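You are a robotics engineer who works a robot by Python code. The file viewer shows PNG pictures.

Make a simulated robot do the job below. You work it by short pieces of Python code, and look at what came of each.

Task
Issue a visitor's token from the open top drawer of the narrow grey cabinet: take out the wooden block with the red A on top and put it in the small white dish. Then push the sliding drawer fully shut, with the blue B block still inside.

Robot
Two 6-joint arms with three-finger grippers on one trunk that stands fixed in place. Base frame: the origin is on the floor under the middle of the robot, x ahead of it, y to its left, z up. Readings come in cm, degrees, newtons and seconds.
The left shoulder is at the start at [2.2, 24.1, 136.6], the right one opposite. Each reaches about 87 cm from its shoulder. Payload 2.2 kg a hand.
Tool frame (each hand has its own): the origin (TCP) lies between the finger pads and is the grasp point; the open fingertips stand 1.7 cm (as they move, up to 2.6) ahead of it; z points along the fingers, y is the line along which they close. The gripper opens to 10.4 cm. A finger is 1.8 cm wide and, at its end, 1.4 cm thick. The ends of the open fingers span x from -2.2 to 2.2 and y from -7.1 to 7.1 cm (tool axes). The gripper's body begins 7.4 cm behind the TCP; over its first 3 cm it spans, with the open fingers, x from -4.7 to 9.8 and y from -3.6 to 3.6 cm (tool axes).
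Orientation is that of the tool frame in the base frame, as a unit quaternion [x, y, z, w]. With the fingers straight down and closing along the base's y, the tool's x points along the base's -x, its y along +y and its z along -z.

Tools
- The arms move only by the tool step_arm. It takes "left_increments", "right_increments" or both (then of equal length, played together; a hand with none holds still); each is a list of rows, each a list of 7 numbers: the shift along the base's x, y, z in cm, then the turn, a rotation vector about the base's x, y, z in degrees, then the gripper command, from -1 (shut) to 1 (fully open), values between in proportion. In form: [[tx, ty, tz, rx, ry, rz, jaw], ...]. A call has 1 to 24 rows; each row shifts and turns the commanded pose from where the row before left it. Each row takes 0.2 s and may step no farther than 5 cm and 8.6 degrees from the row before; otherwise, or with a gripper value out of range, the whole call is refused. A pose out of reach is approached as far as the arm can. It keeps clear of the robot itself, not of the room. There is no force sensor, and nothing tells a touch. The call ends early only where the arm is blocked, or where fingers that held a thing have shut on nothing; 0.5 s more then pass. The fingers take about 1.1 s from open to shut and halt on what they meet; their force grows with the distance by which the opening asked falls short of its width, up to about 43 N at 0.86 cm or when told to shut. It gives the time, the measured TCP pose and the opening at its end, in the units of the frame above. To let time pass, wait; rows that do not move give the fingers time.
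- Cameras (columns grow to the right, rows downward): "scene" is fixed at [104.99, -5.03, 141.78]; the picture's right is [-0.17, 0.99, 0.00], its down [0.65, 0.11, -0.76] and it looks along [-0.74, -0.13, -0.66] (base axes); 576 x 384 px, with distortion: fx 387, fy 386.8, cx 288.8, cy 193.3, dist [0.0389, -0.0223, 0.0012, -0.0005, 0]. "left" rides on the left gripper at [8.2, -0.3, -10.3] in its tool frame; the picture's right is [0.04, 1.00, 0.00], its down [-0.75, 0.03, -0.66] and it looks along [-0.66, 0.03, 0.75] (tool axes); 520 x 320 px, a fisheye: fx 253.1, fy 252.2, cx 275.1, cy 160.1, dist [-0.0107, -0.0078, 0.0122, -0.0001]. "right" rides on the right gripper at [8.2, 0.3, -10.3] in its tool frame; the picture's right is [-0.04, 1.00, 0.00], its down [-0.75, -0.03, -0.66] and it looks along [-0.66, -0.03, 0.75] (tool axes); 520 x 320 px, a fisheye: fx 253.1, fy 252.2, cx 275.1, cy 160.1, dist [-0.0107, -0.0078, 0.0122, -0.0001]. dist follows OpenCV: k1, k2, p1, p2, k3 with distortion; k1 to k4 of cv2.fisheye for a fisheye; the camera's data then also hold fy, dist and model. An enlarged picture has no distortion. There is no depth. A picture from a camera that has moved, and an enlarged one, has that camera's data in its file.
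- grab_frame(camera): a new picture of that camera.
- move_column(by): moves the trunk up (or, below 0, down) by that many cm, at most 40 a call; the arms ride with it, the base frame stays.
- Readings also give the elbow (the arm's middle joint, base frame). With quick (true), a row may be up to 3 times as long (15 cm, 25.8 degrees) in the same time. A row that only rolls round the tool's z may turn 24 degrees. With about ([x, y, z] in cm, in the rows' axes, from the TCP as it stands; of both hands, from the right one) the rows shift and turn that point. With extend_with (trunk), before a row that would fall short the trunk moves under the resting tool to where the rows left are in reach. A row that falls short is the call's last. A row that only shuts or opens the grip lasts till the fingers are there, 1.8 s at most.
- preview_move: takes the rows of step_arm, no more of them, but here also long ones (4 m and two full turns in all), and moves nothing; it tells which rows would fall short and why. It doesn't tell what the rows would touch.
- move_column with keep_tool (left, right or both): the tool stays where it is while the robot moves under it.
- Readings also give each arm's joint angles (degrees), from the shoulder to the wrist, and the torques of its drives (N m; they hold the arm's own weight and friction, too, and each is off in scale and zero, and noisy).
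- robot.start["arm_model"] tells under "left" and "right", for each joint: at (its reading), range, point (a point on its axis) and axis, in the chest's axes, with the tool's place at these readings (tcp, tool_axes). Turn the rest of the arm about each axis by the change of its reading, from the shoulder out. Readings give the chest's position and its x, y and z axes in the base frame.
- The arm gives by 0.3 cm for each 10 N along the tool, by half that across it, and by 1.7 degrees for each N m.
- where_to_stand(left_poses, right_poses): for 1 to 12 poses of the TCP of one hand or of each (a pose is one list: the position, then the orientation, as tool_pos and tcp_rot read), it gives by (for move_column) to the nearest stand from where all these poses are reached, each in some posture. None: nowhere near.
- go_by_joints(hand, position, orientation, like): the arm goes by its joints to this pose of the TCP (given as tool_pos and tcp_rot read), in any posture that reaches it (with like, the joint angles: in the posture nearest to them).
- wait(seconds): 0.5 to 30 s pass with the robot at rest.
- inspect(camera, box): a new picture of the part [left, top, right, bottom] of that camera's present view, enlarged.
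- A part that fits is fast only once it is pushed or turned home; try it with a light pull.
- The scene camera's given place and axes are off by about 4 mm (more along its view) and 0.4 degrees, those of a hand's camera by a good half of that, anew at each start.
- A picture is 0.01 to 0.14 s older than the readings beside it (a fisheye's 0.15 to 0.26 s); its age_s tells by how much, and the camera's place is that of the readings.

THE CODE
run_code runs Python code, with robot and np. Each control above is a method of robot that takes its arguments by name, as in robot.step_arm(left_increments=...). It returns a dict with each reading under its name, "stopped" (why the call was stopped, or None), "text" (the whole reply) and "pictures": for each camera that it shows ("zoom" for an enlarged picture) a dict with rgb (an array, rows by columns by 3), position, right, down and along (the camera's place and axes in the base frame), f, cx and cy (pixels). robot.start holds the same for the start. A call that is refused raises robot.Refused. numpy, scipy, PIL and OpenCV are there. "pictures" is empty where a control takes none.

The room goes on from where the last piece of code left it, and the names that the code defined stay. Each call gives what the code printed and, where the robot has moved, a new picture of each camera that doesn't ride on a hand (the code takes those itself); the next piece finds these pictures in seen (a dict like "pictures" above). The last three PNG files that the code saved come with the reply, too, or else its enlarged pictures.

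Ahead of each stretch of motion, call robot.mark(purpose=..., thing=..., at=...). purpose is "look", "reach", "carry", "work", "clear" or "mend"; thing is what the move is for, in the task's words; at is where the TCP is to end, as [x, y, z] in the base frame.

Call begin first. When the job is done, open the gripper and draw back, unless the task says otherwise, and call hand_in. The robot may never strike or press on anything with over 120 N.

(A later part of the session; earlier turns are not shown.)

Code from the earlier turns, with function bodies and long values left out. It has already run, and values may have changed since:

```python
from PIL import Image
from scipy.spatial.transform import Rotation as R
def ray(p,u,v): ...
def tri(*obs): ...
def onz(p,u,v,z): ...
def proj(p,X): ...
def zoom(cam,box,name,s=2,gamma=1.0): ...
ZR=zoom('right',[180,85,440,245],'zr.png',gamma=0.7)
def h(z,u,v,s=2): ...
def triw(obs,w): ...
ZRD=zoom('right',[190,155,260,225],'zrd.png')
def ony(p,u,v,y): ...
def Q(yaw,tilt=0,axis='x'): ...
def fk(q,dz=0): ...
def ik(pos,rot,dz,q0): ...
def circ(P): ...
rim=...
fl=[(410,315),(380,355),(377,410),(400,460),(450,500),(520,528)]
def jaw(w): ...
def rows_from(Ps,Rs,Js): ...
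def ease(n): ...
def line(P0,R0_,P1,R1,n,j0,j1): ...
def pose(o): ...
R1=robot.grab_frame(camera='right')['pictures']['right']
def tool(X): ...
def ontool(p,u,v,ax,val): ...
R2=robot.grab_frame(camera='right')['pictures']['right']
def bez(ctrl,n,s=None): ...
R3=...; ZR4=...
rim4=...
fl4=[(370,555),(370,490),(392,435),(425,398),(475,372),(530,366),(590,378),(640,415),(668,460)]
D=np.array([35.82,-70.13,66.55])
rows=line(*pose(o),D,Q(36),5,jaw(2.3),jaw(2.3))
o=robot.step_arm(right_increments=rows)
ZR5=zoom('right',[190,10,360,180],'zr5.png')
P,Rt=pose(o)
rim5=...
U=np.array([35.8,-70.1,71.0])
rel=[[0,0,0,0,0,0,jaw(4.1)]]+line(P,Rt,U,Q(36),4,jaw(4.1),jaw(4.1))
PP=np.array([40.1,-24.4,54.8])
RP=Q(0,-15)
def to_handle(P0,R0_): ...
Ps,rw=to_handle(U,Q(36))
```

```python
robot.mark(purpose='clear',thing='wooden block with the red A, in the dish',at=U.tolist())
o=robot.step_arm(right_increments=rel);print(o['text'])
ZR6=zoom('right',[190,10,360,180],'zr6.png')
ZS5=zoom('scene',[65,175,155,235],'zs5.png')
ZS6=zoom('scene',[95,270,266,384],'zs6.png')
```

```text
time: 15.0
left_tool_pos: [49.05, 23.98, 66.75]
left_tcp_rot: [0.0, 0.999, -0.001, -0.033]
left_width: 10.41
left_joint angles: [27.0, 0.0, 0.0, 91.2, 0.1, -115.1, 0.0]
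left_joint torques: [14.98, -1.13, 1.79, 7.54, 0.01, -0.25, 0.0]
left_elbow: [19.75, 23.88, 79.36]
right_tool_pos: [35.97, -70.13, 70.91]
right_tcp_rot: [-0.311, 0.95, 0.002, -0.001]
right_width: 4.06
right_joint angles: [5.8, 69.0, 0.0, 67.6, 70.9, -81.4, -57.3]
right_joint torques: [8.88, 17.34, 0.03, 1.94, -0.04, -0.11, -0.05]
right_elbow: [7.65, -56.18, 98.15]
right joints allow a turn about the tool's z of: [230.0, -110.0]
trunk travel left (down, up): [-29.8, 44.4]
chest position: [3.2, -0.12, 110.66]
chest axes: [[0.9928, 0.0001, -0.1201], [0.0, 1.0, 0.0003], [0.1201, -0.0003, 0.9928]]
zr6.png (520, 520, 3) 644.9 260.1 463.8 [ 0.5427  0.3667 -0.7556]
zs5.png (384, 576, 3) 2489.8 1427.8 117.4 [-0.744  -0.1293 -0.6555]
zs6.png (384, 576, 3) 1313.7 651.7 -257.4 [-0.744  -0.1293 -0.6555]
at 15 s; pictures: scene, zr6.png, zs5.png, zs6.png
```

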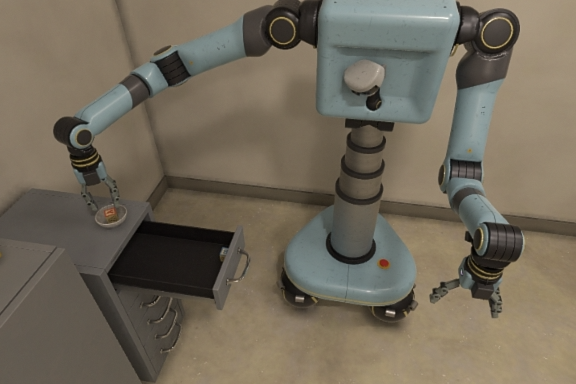

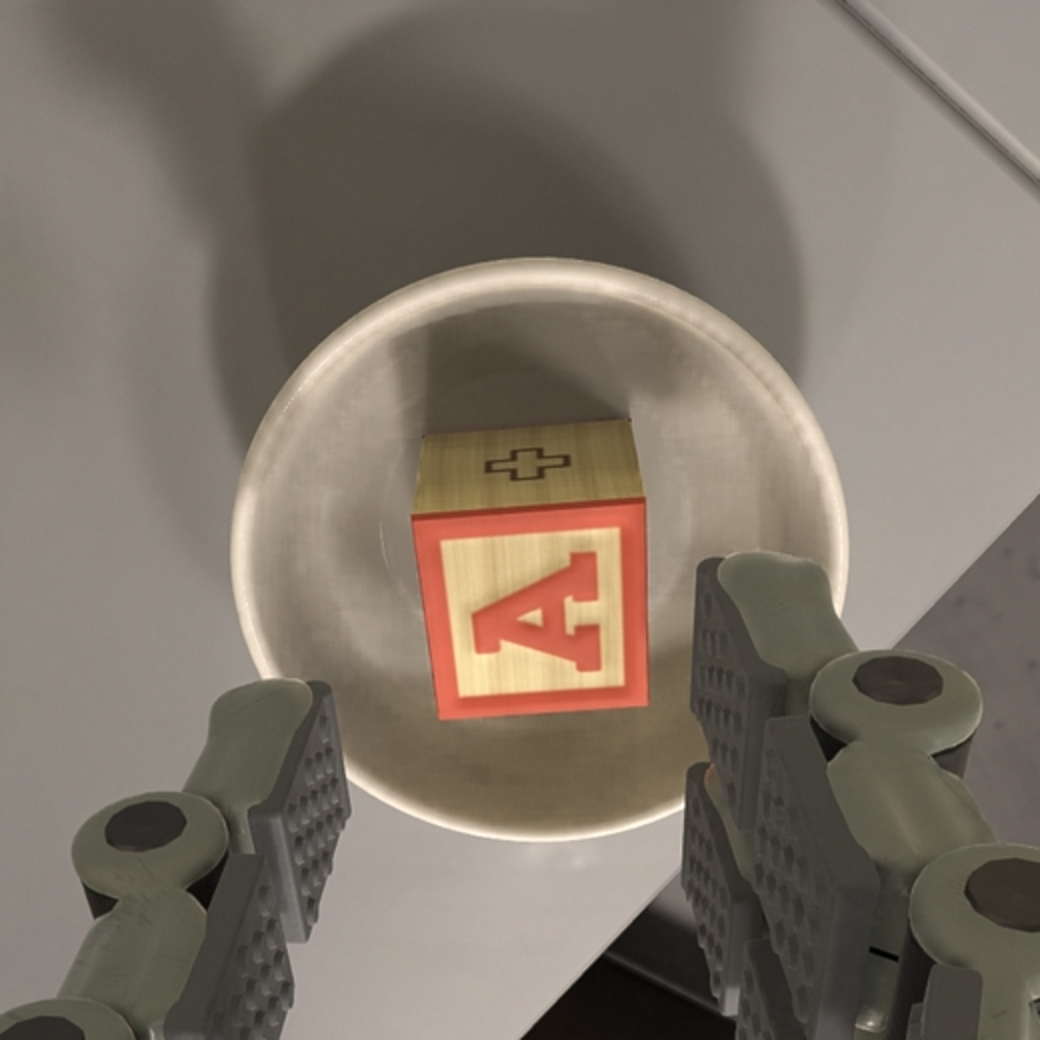

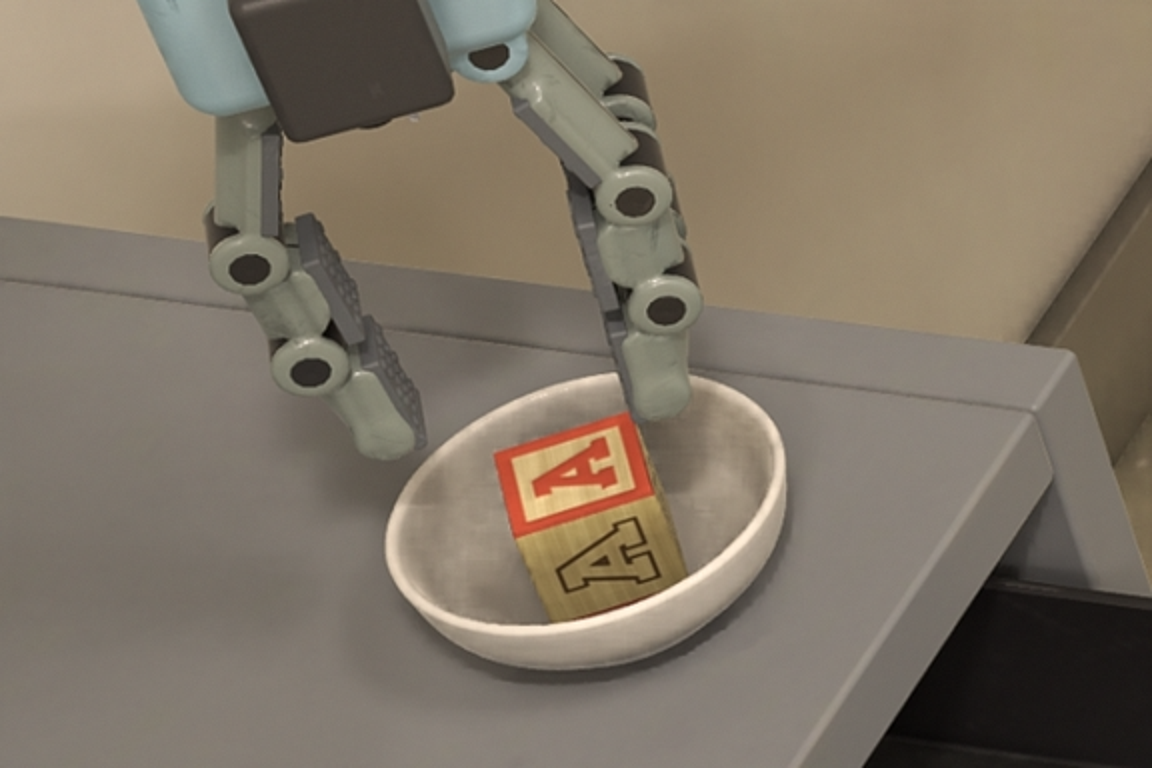

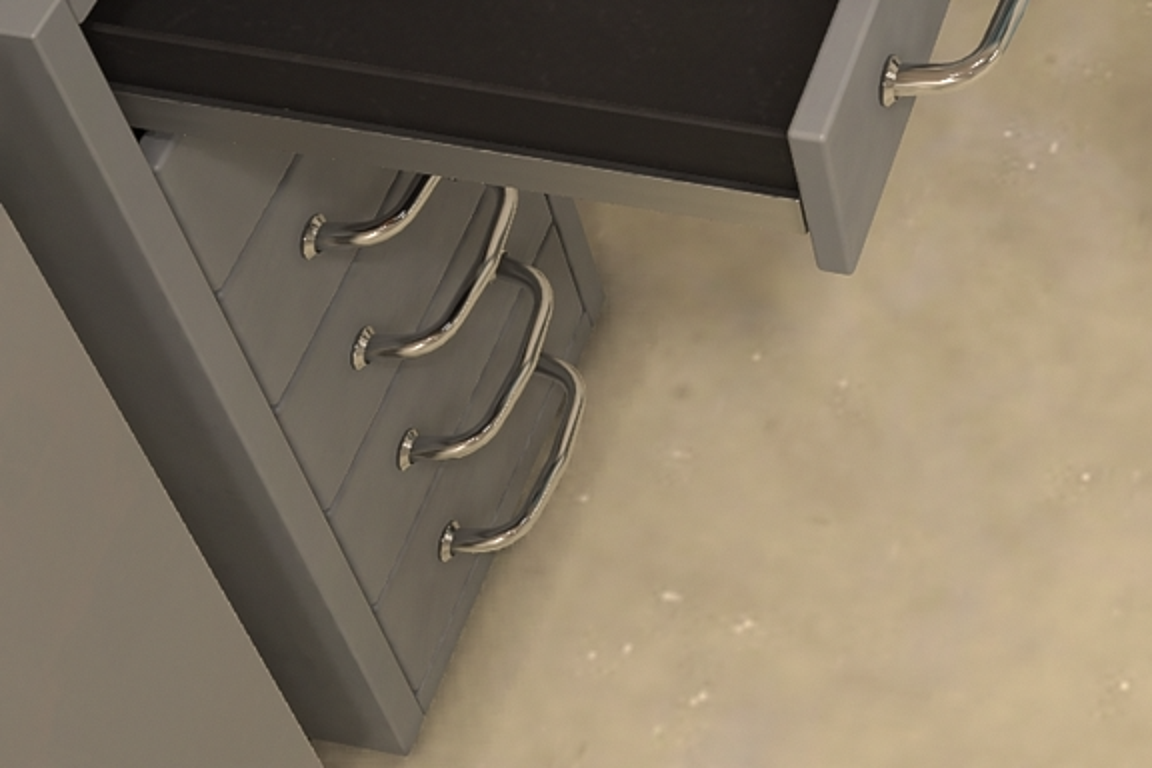

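```python
robot.mark(purpose='reach',thing='handle of the open top drawer',at=PP.tolist())
Ps,rw=to_handle(U,Q(36))
o=robot.step_arm(right_increments=rw);print(o['text'])
R4=robot.grab_frame(camera='right')['pictures']['right']
Image.fromarray(R4['rgb']).resize((1040,640),Image.LANCZOS).save('r.png')
ZS7=zoom('scene',[190,210,334,306],'zs7.png')
```

```text
time: 19.3
left_tool_pos: [49.04, 24.0, 66.75]
left_tcp_rot: [0.0, 0.999, -0.001, -0.033]
left_width: 10.41
left_joint angles: [27.0, 0.0, 0.0, 91.2, 0.1, -115.1, 0.0]
left_joint torques: [15.47, -0.8, 1.45, 7.46, 0.06, -0.23, 0.05]
left_elbow: [19.75, 23.88, 79.36]
right_tool_pos: [40.06, -24.24, 54.57]
right_tcp_rot: [-0.002, 0.991, -0.131, -0.001]
right_width: 0.0
right_joint angles: [7.1, -8.6, 0.0, 92.9, -23.6, -92.9, -1.4]
right_joint torques: [10.73, -3.61, -0.18, 7.5, -0.27, 0.05, -0.02]
right_elbow: [8.39, -19.09, 76.28]
right joints allow a turn about the tool's z of: [170.0, -170.0]
trunk travel left (down, up): [-29.8, 44.4]
chest position: [3.19, -0.09, 110.66]
chest axes: [[0.9928, 0.0, -0.12], [0.0, 1.0, 0.0], [0.12, 0.0, 0.9928]]
zs7.png (384, 576, 3) 1551.8 394.7 -66.6 [-0.744  -0.1293 -0.6555]
at 19 s; pictures: scene, r.png, zs7.png
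```

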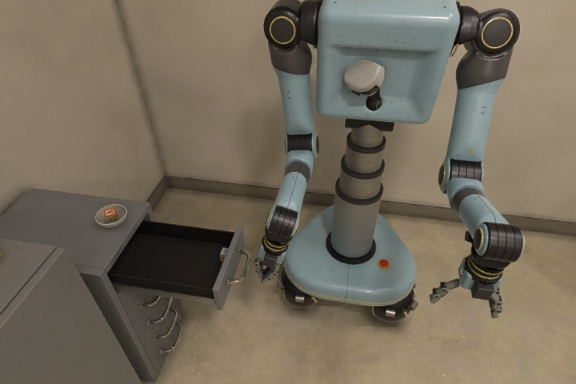

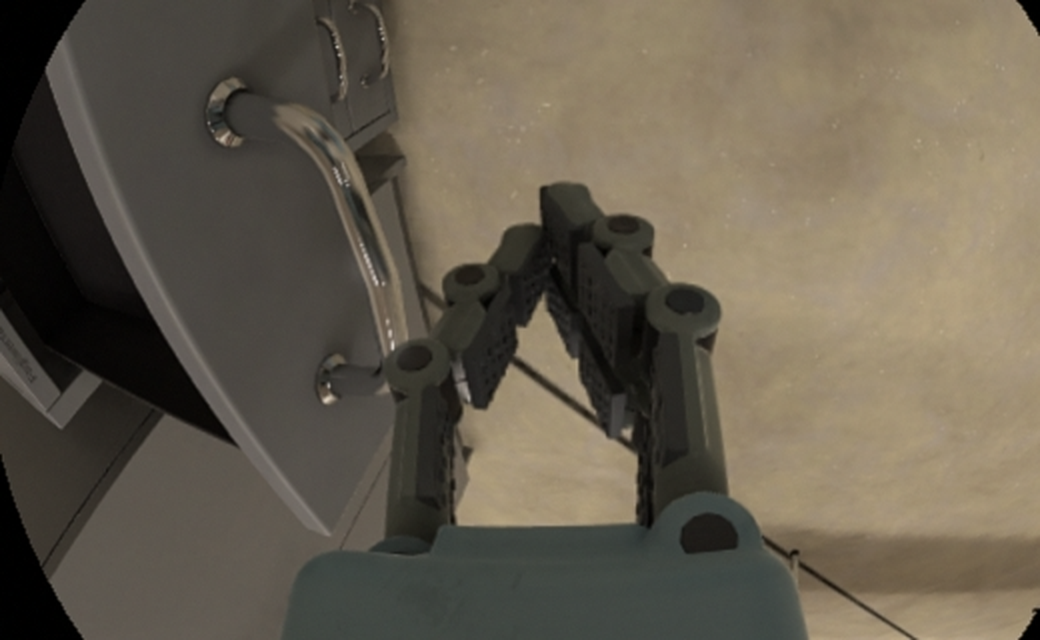

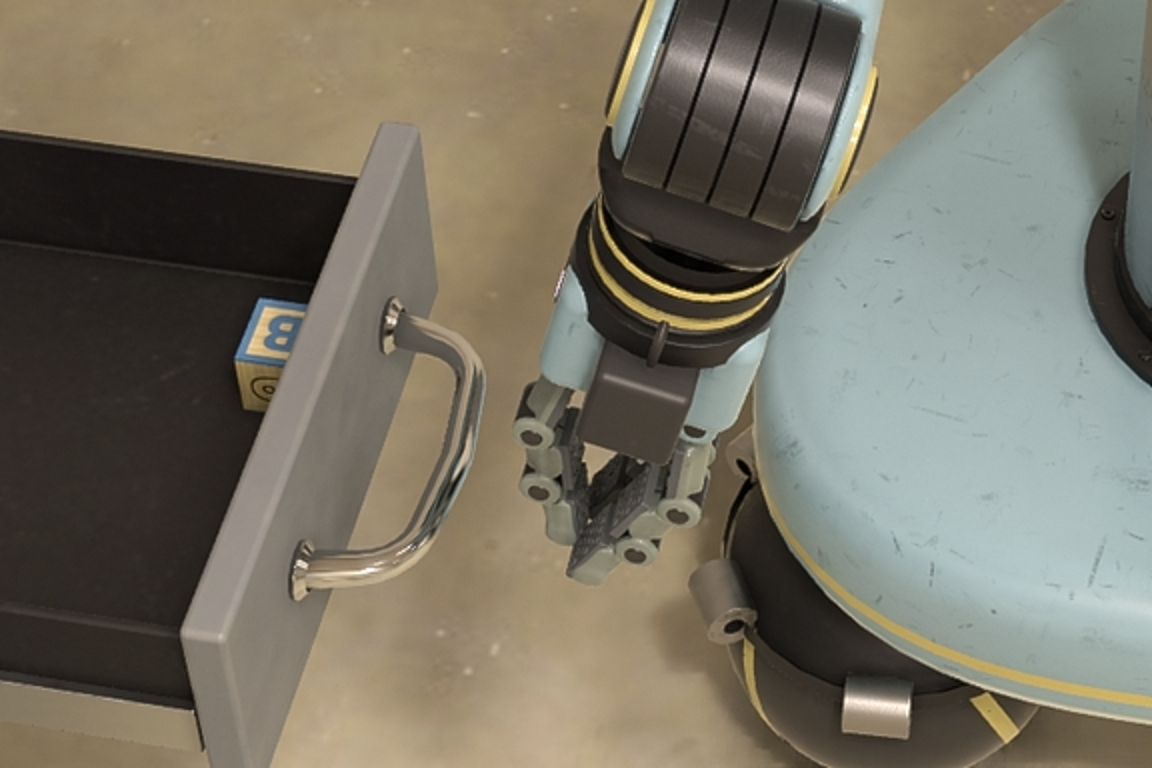

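```python
P,Rt=pose(o)
print('feet',ony(*h(R4,222,113),-33.6),ony(*h(R4,328,379),-33.6))
print('tri feet',triw([h(ZS7,388,326),h(R4,222,113)],[1,12]),triw([h(ZS7,297,570),h(R4,328,379)],[1,12]))
print('bar centre',[onz(*h(R4,u,v),54.4) for u,v in [(345,180),(372,250),(390,310)]],'outer',onz(*h(R4,388,245),54.4))
for n,uv,xx in [('distal joint',(470,274),0.9),('mid joint',(414,357),0.9),('tip back',(502,240),0.7)]:
    t=ontool(*h(R4,*uv),0,xx);print(n,t,(P+Rt.apply(t)).round(2))
print('front corner',onz(*h(R4,328,534),58.9),'cab corner',onz(*h(R4,60,428),61.65))
```

```text
feet [ 34.5 -33.6  54.9] [ 45.58 -33.6   54.7 ]
tri feet (array([ 34.27, -32.36,  55.81]), [0.51, 0.04]) (array([ 44.81, -32.86,  55.22]), [0.6, 0.05])
bar centre [array([ 37.  , -29.92,  54.4 ]), array([ 39.27, -29.62,  54.4 ]), array([ 41.53, -29.59,  54.4 ])] outer [ 39.04 -29.    54.4 ]
distal joint [ 0.9  -2.   -0.01] [ 39.17 -26.17  55.1 ]
mid joint [ 0.9  -2.86 -2.94] [ 39.18 -26.24  58.15]
tip back [ 0.7  -1.36  1.87] [ 39.36 -26.04  53.12]
front corner [ 51.71 -33.88  58.9 ] cab corner [ 52.01 -59.88  61.65]
at 19 s; pictures: none, as the robot has not moved
```

```python
robot.mark(purpose='work',thing='top drawer, pushed shut by its handle',at=[40.06,-56.7,55.3])
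n=24;s=ease(n)
Ps=np.array([[40.06,P[1]+(-55.0-P[1])*k,P[2]+(55.3-P[2])*min(1,k/0.06)] for k in s])
rw=rows_from(Ps,[Rt]*(n+1),[-1]*(n+1))
o=robot.step_arm(right_increments=rw);print(o['text'])
R5=robot.grab_frame(camera='right')['pictures']['right']
Image.fromarray(R5['rgb']).resize((1040,640),Image.LANCZOS).save('r.png')
ZS8=zoom('scene',[60,190,225,300],'zs8.png')
```

```text
time: 24.5
left_tool_pos: [49.05, 24.0, 66.75]
left_tcp_rot: [0.0, 0.999, -0.001, -0.033]
left_width: 10.41
left_joint angles: [27.0, 0.0, 0.0, 91.2, 0.1, -115.1, 0.0]
left_joint torques: [14.85, -1.36, 1.81, 7.43, 0.07, -0.2, 0.06]
left_elbow: [19.75, 23.88, 79.36]
right_tool_pos: [40.25, -55.11, 55.51]
right_tcp_rot: [-0.003, 0.991, -0.131, 0.0]
right_width: 0.0
right_joint angles: [9.7, 35.2, 0.0, 77.5, 20.5, -81.0, -5.4]
right_joint torques: [9.63, 10.85, -0.08, 5.84, -0.8, -0.21, 0.03]
right_elbow: [9.36, -43.92, 82.6]
right joints allow a turn about the tool's z of: [170.0, -160.0]
trunk travel left (down, up): [-29.8, 44.4]
chest position: [3.19, -0.09, 110.66]
chest axes: [[0.9928, 0.0, -0.12], [0.0, 1.0, 0.0], [0.12, 0.0, 0.9928]]
zs8.png (384, 576, 3) 1355.0 794.9 12.0 [-0.744  -0.1293 -0.6555]
at 24 s; pictures: scene, r.png, zs8.png
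```

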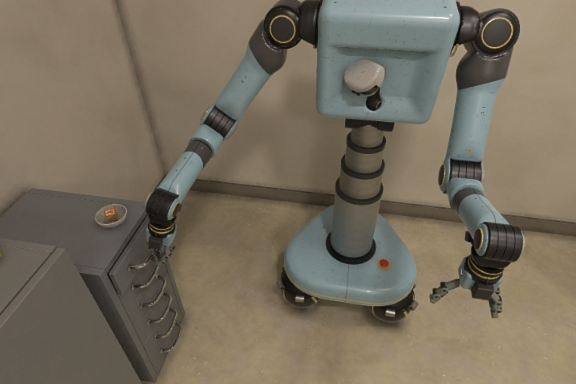

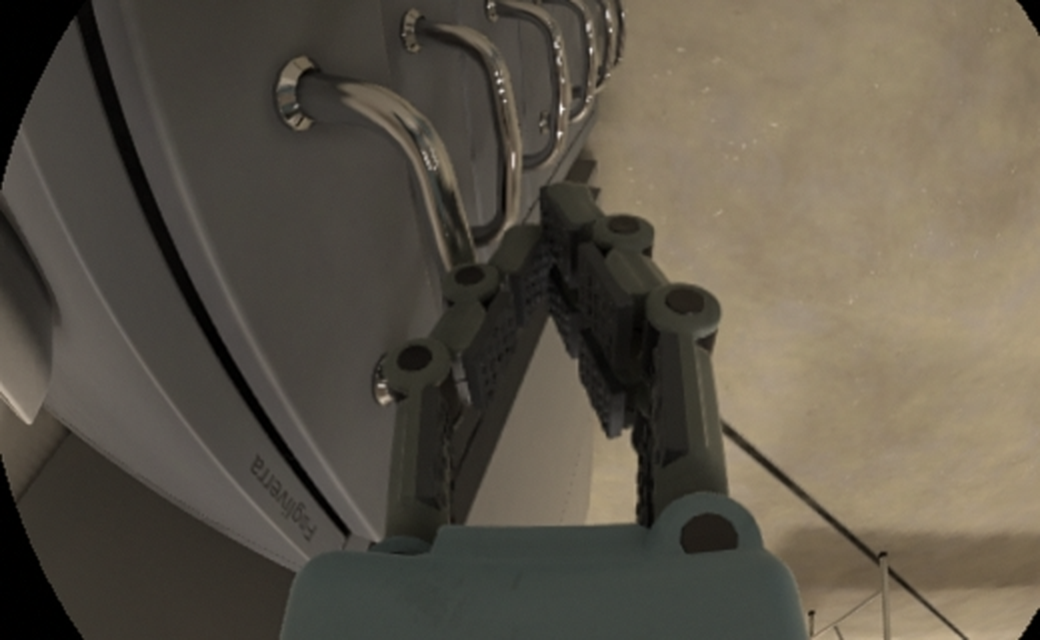

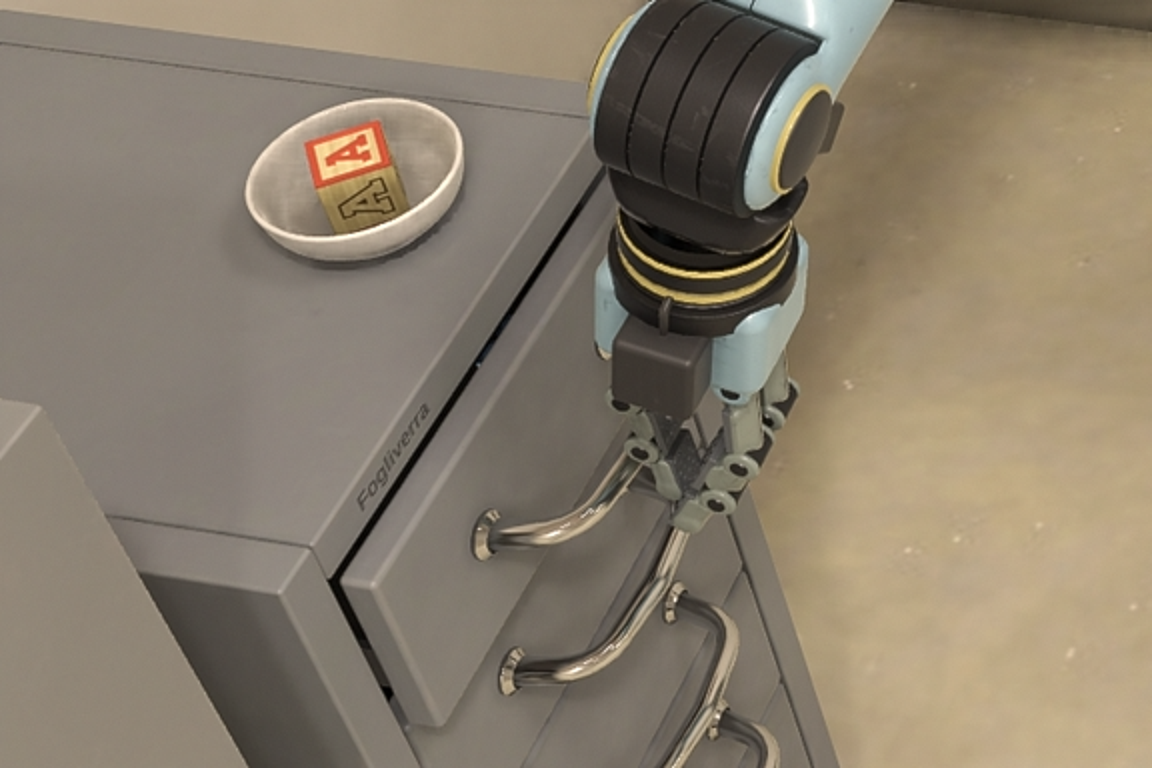

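```python
def onx(p,u,v,x):
    o_,d=ray(p,u,v);return (o_+d*(x-o_[0])/d[0]).round(2)
print('scene feet',onx(*h(ZS8,482,535),45.0),onx(*h(ZS8,509,672),45.0))
print('hand feet',onx(*h(R5,294,93),34.5),onx(*h(R5,410,31),34.5),onx(*h(R5,491,7),34.5))
print('front corner',onz(*h(ZS8,371,588),59.0),'cab seam',onz(*h(ZS8,310,549),61.8))
```

```text
scene feet [ 45.   -60.54  55.13] [ 45.   -62.05  45.6 ]
hand feet [ 34.5  -62.08  55.2 ] [ 34.5  -63.77  45.78] [ 34.5  -63.29  37.44]
front corner [ 50.72 -60.98  59.  ] cab seam [ 51.3 -62.2  61.8]
at 24 s; pictures: none, as the robot has not moved
```

```python
robot.mark(purpose='work',thing='top drawer, pushed fully shut',at=[40.2,-56.8,55.5])
o=robot.step_arm(right_increments=[[0,d,0,0,0,0,-1] for d in (-0.4,-0.55,-0.4,-0.23,-0.12)]);print(o['text'])
R6=robot.grab_frame(camera='right')['pictures']['right']
Image.fromarray(R6['rgb']).resize((1040,640),Image.LANCZOS).save('r.png')
ZS9=zoom('scene',[90,245,180,305],'zs9.png')
```

```text
time: 25.6
left_tool_pos: [49.04, 24.04, 66.75]
left_tcp_rot: [0.0, 0.999, -0.001, -0.033]
left_width: 10.41
left_joint angles: [27.0, 0.1, 0.0, 91.2, 0.2, -115.1, 0.0]
left_joint torques: [15.26, -1.07, 1.51, 7.3, 0.01, -0.21, 0.04]
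left_elbow: [19.76, 24.11, 79.22]
right_tool_pos: [40.2, -56.74, 55.37]
right_tcp_rot: [-0.003, 0.992, -0.128, 0.0]
right_width: 0.0
right_joint angles: [10.4, 36.7, 0.0, 74.9, 22.2, -79.4, -6.8]
right_joint torques: [9.94, 13.34, -0.29, 4.17, -1.13, 0.19, 0.02]
right_elbow: [9.8, -44.6, 83.1]
right joints allow a turn about the tool's z of: [170.0, -160.0]
trunk travel left (down, up): [-29.8, 44.4]
chest position: [3.19, -0.06, 110.66]
chest axes: [[0.9928, 0.0002, -0.12], [-0.0003, 1.0, -0.0002], [0.12, 0.0003, 0.9928]]
zs9.png (384, 576, 3) 2483.1 1265.9 -328.1 [-0.744  -0.1293 -0.6555]
at 26 s; pictures: scene, r.png, zs9.png
```

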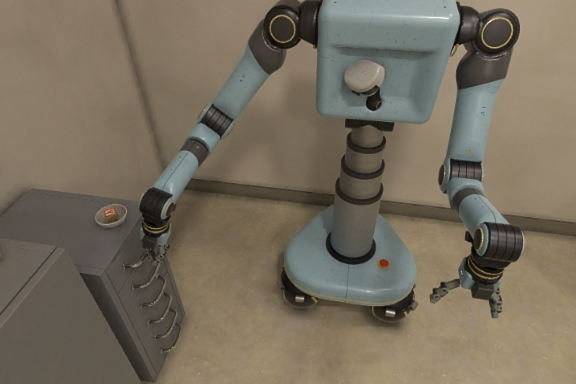

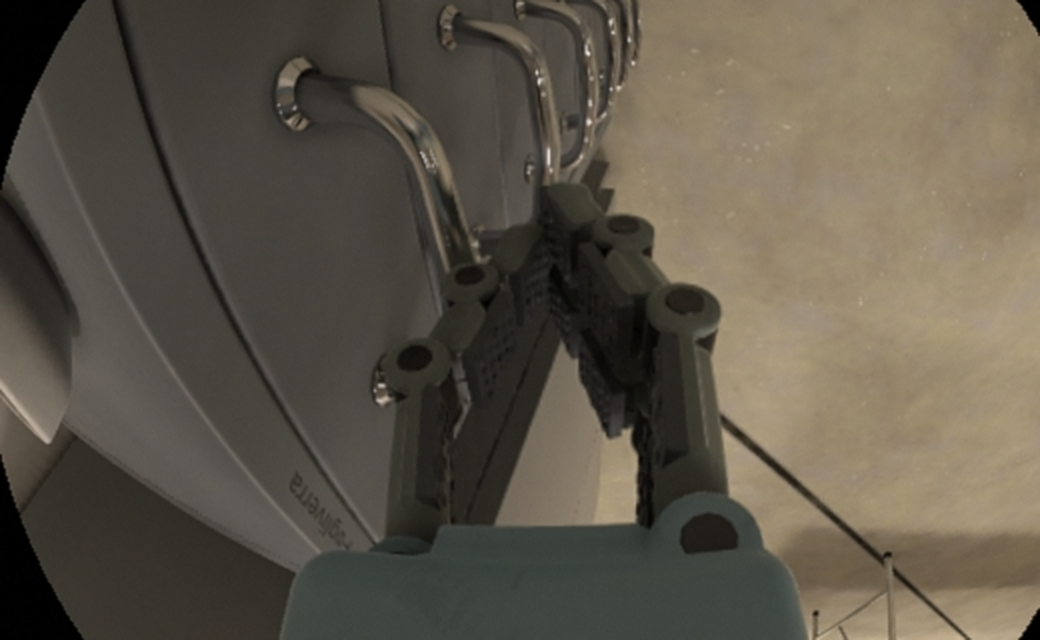

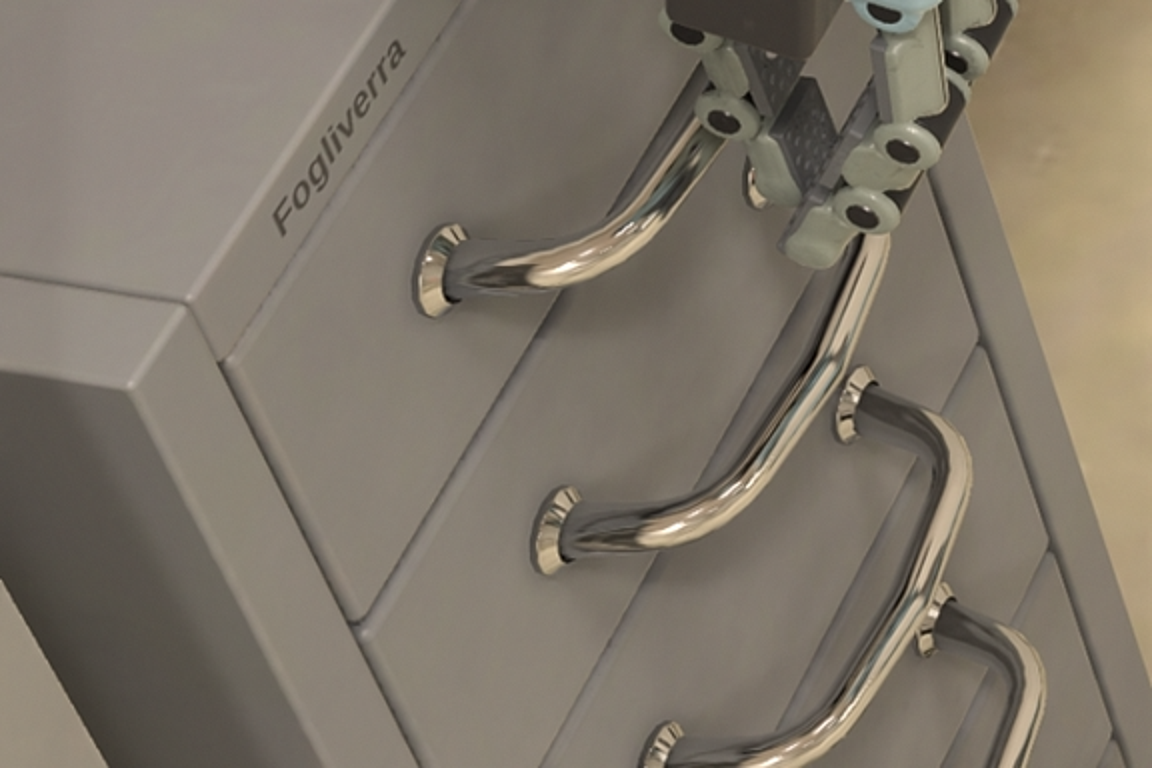

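```python
P,Rt=pose(o)
E=np.array([39.5,-40.0,63.0])
robot.mark(purpose='clear',thing='shut top drawer',at=E.tolist())
n=11;s=ease(n)
Ps=bez([P,P+[0,7,0.5],E],n)
Js=[-1 if k<0.25 else min(1,-1+2*(k-0.2)/0.55) for k in s]
o=robot.step_arm(right_increments=rows_from(Ps,[Rt]*(n+1),Js));print(o['text'])
ZS10=zoom('scene',[90,245,180,305],'zs10.png')
ZS11=zoom('scene',[30,185,240,325],'zs11.png')
R7=robot.grab_frame(camera='right')['pictures']['right']
Image.fromarray(R7['rgb']).resize((1040,640),Image.LANCZOS).save('r.png')
```

```text
time: 28.1
left_tool_pos: [49.05, 23.98, 66.75]
left_tcp_rot: [0.0, 0.999, -0.001, -0.033]
left_width: 10.41
left_joint angles: [27.0, 0.0, 0.0, 91.2, 0.1, -115.1, 0.0]
left_joint torques: [15.08, -0.4, 1.42, 7.19, 0.13, -0.21, 0.02]
left_elbow: [19.87, 23.82, 78.92]
right_tool_pos: [39.38, -40.1, 63.2]
right_tcp_rot: [0.002, 0.992, -0.13, 0.002]
right_width: 10.4
right_joint angles: [6.6, 21.7, 0.0, 106.0, 7.0, -105.3, 2.2]
right_joint torques: [10.19, 4.03, -0.54, 6.76, -0.25, -0.13, -0.08]
right_elbow: [8.05, -36.65, 78.62]
right joints allow a turn about the tool's z of: [170.0, -170.0]
trunk travel left (down, up): [-29.8, 44.4]
chest position: [3.19, -0.1, 110.66]
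chest axes: [[0.9928, 0.0, -0.12], [0.0, 1.0, 0.0001], [0.12, -0.0001, 0.9928]]
zs10.png (384, 576, 3) 2483.1 1265.9 -328.1 [-0.744  -0.1293 -0.6555]
zs11.png (384, 576, 3) 1066.0 706.2 23.1 [-0.744  -0.1293 -0.6555]
at 28 s; pictures: scene, zs10.png, zs11.png, r.png
```

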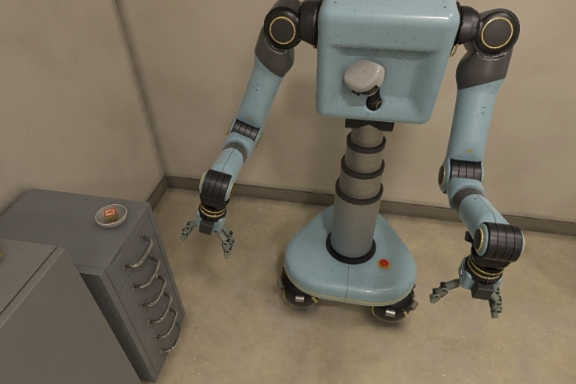

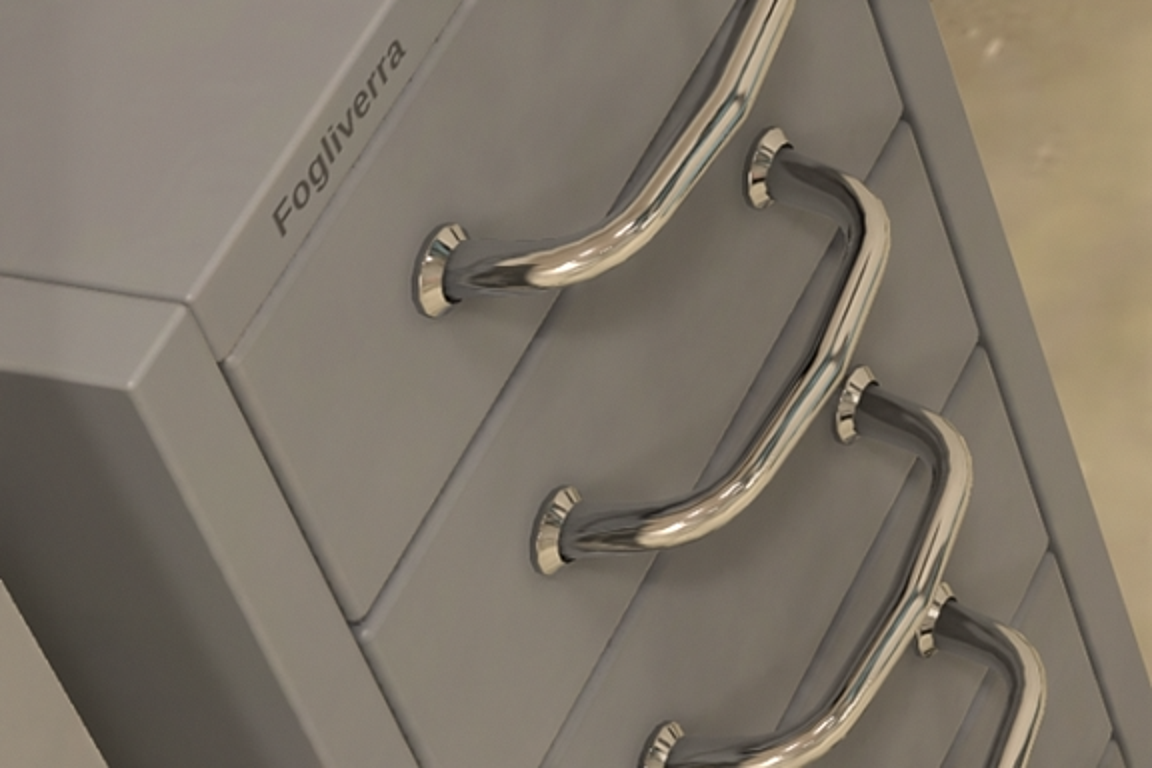

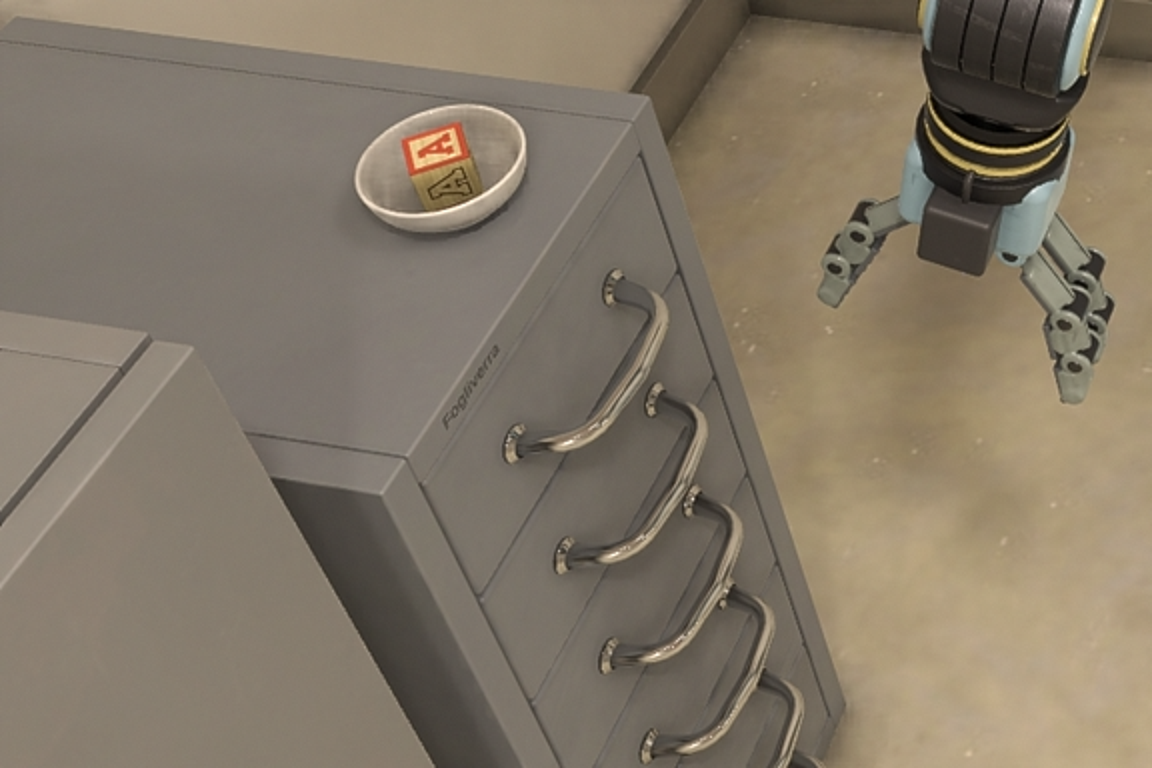

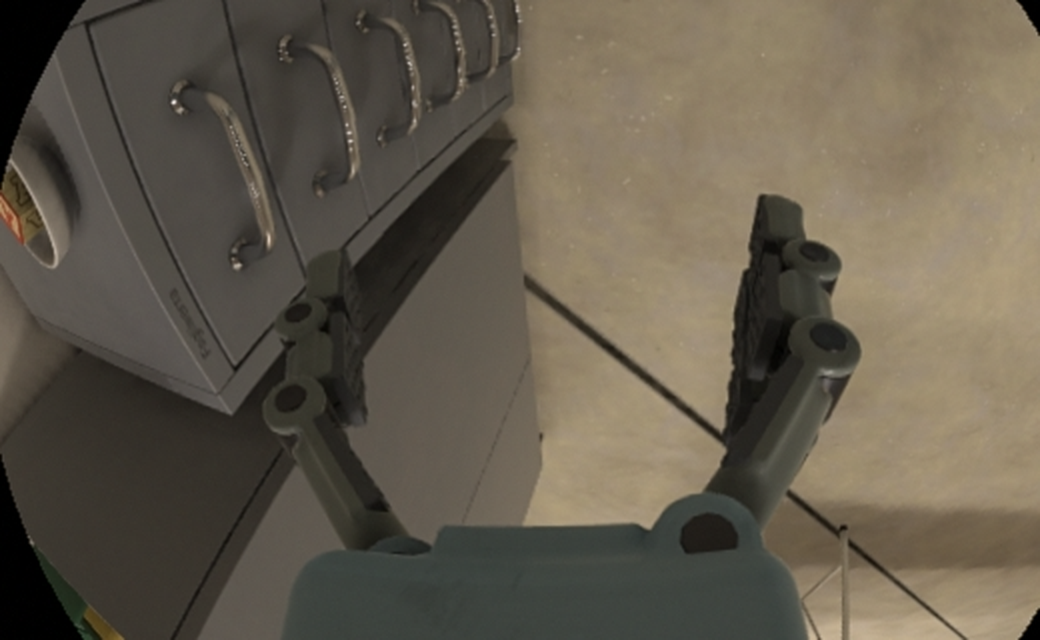

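Request:
hand_in()

```text
Handed in.
```

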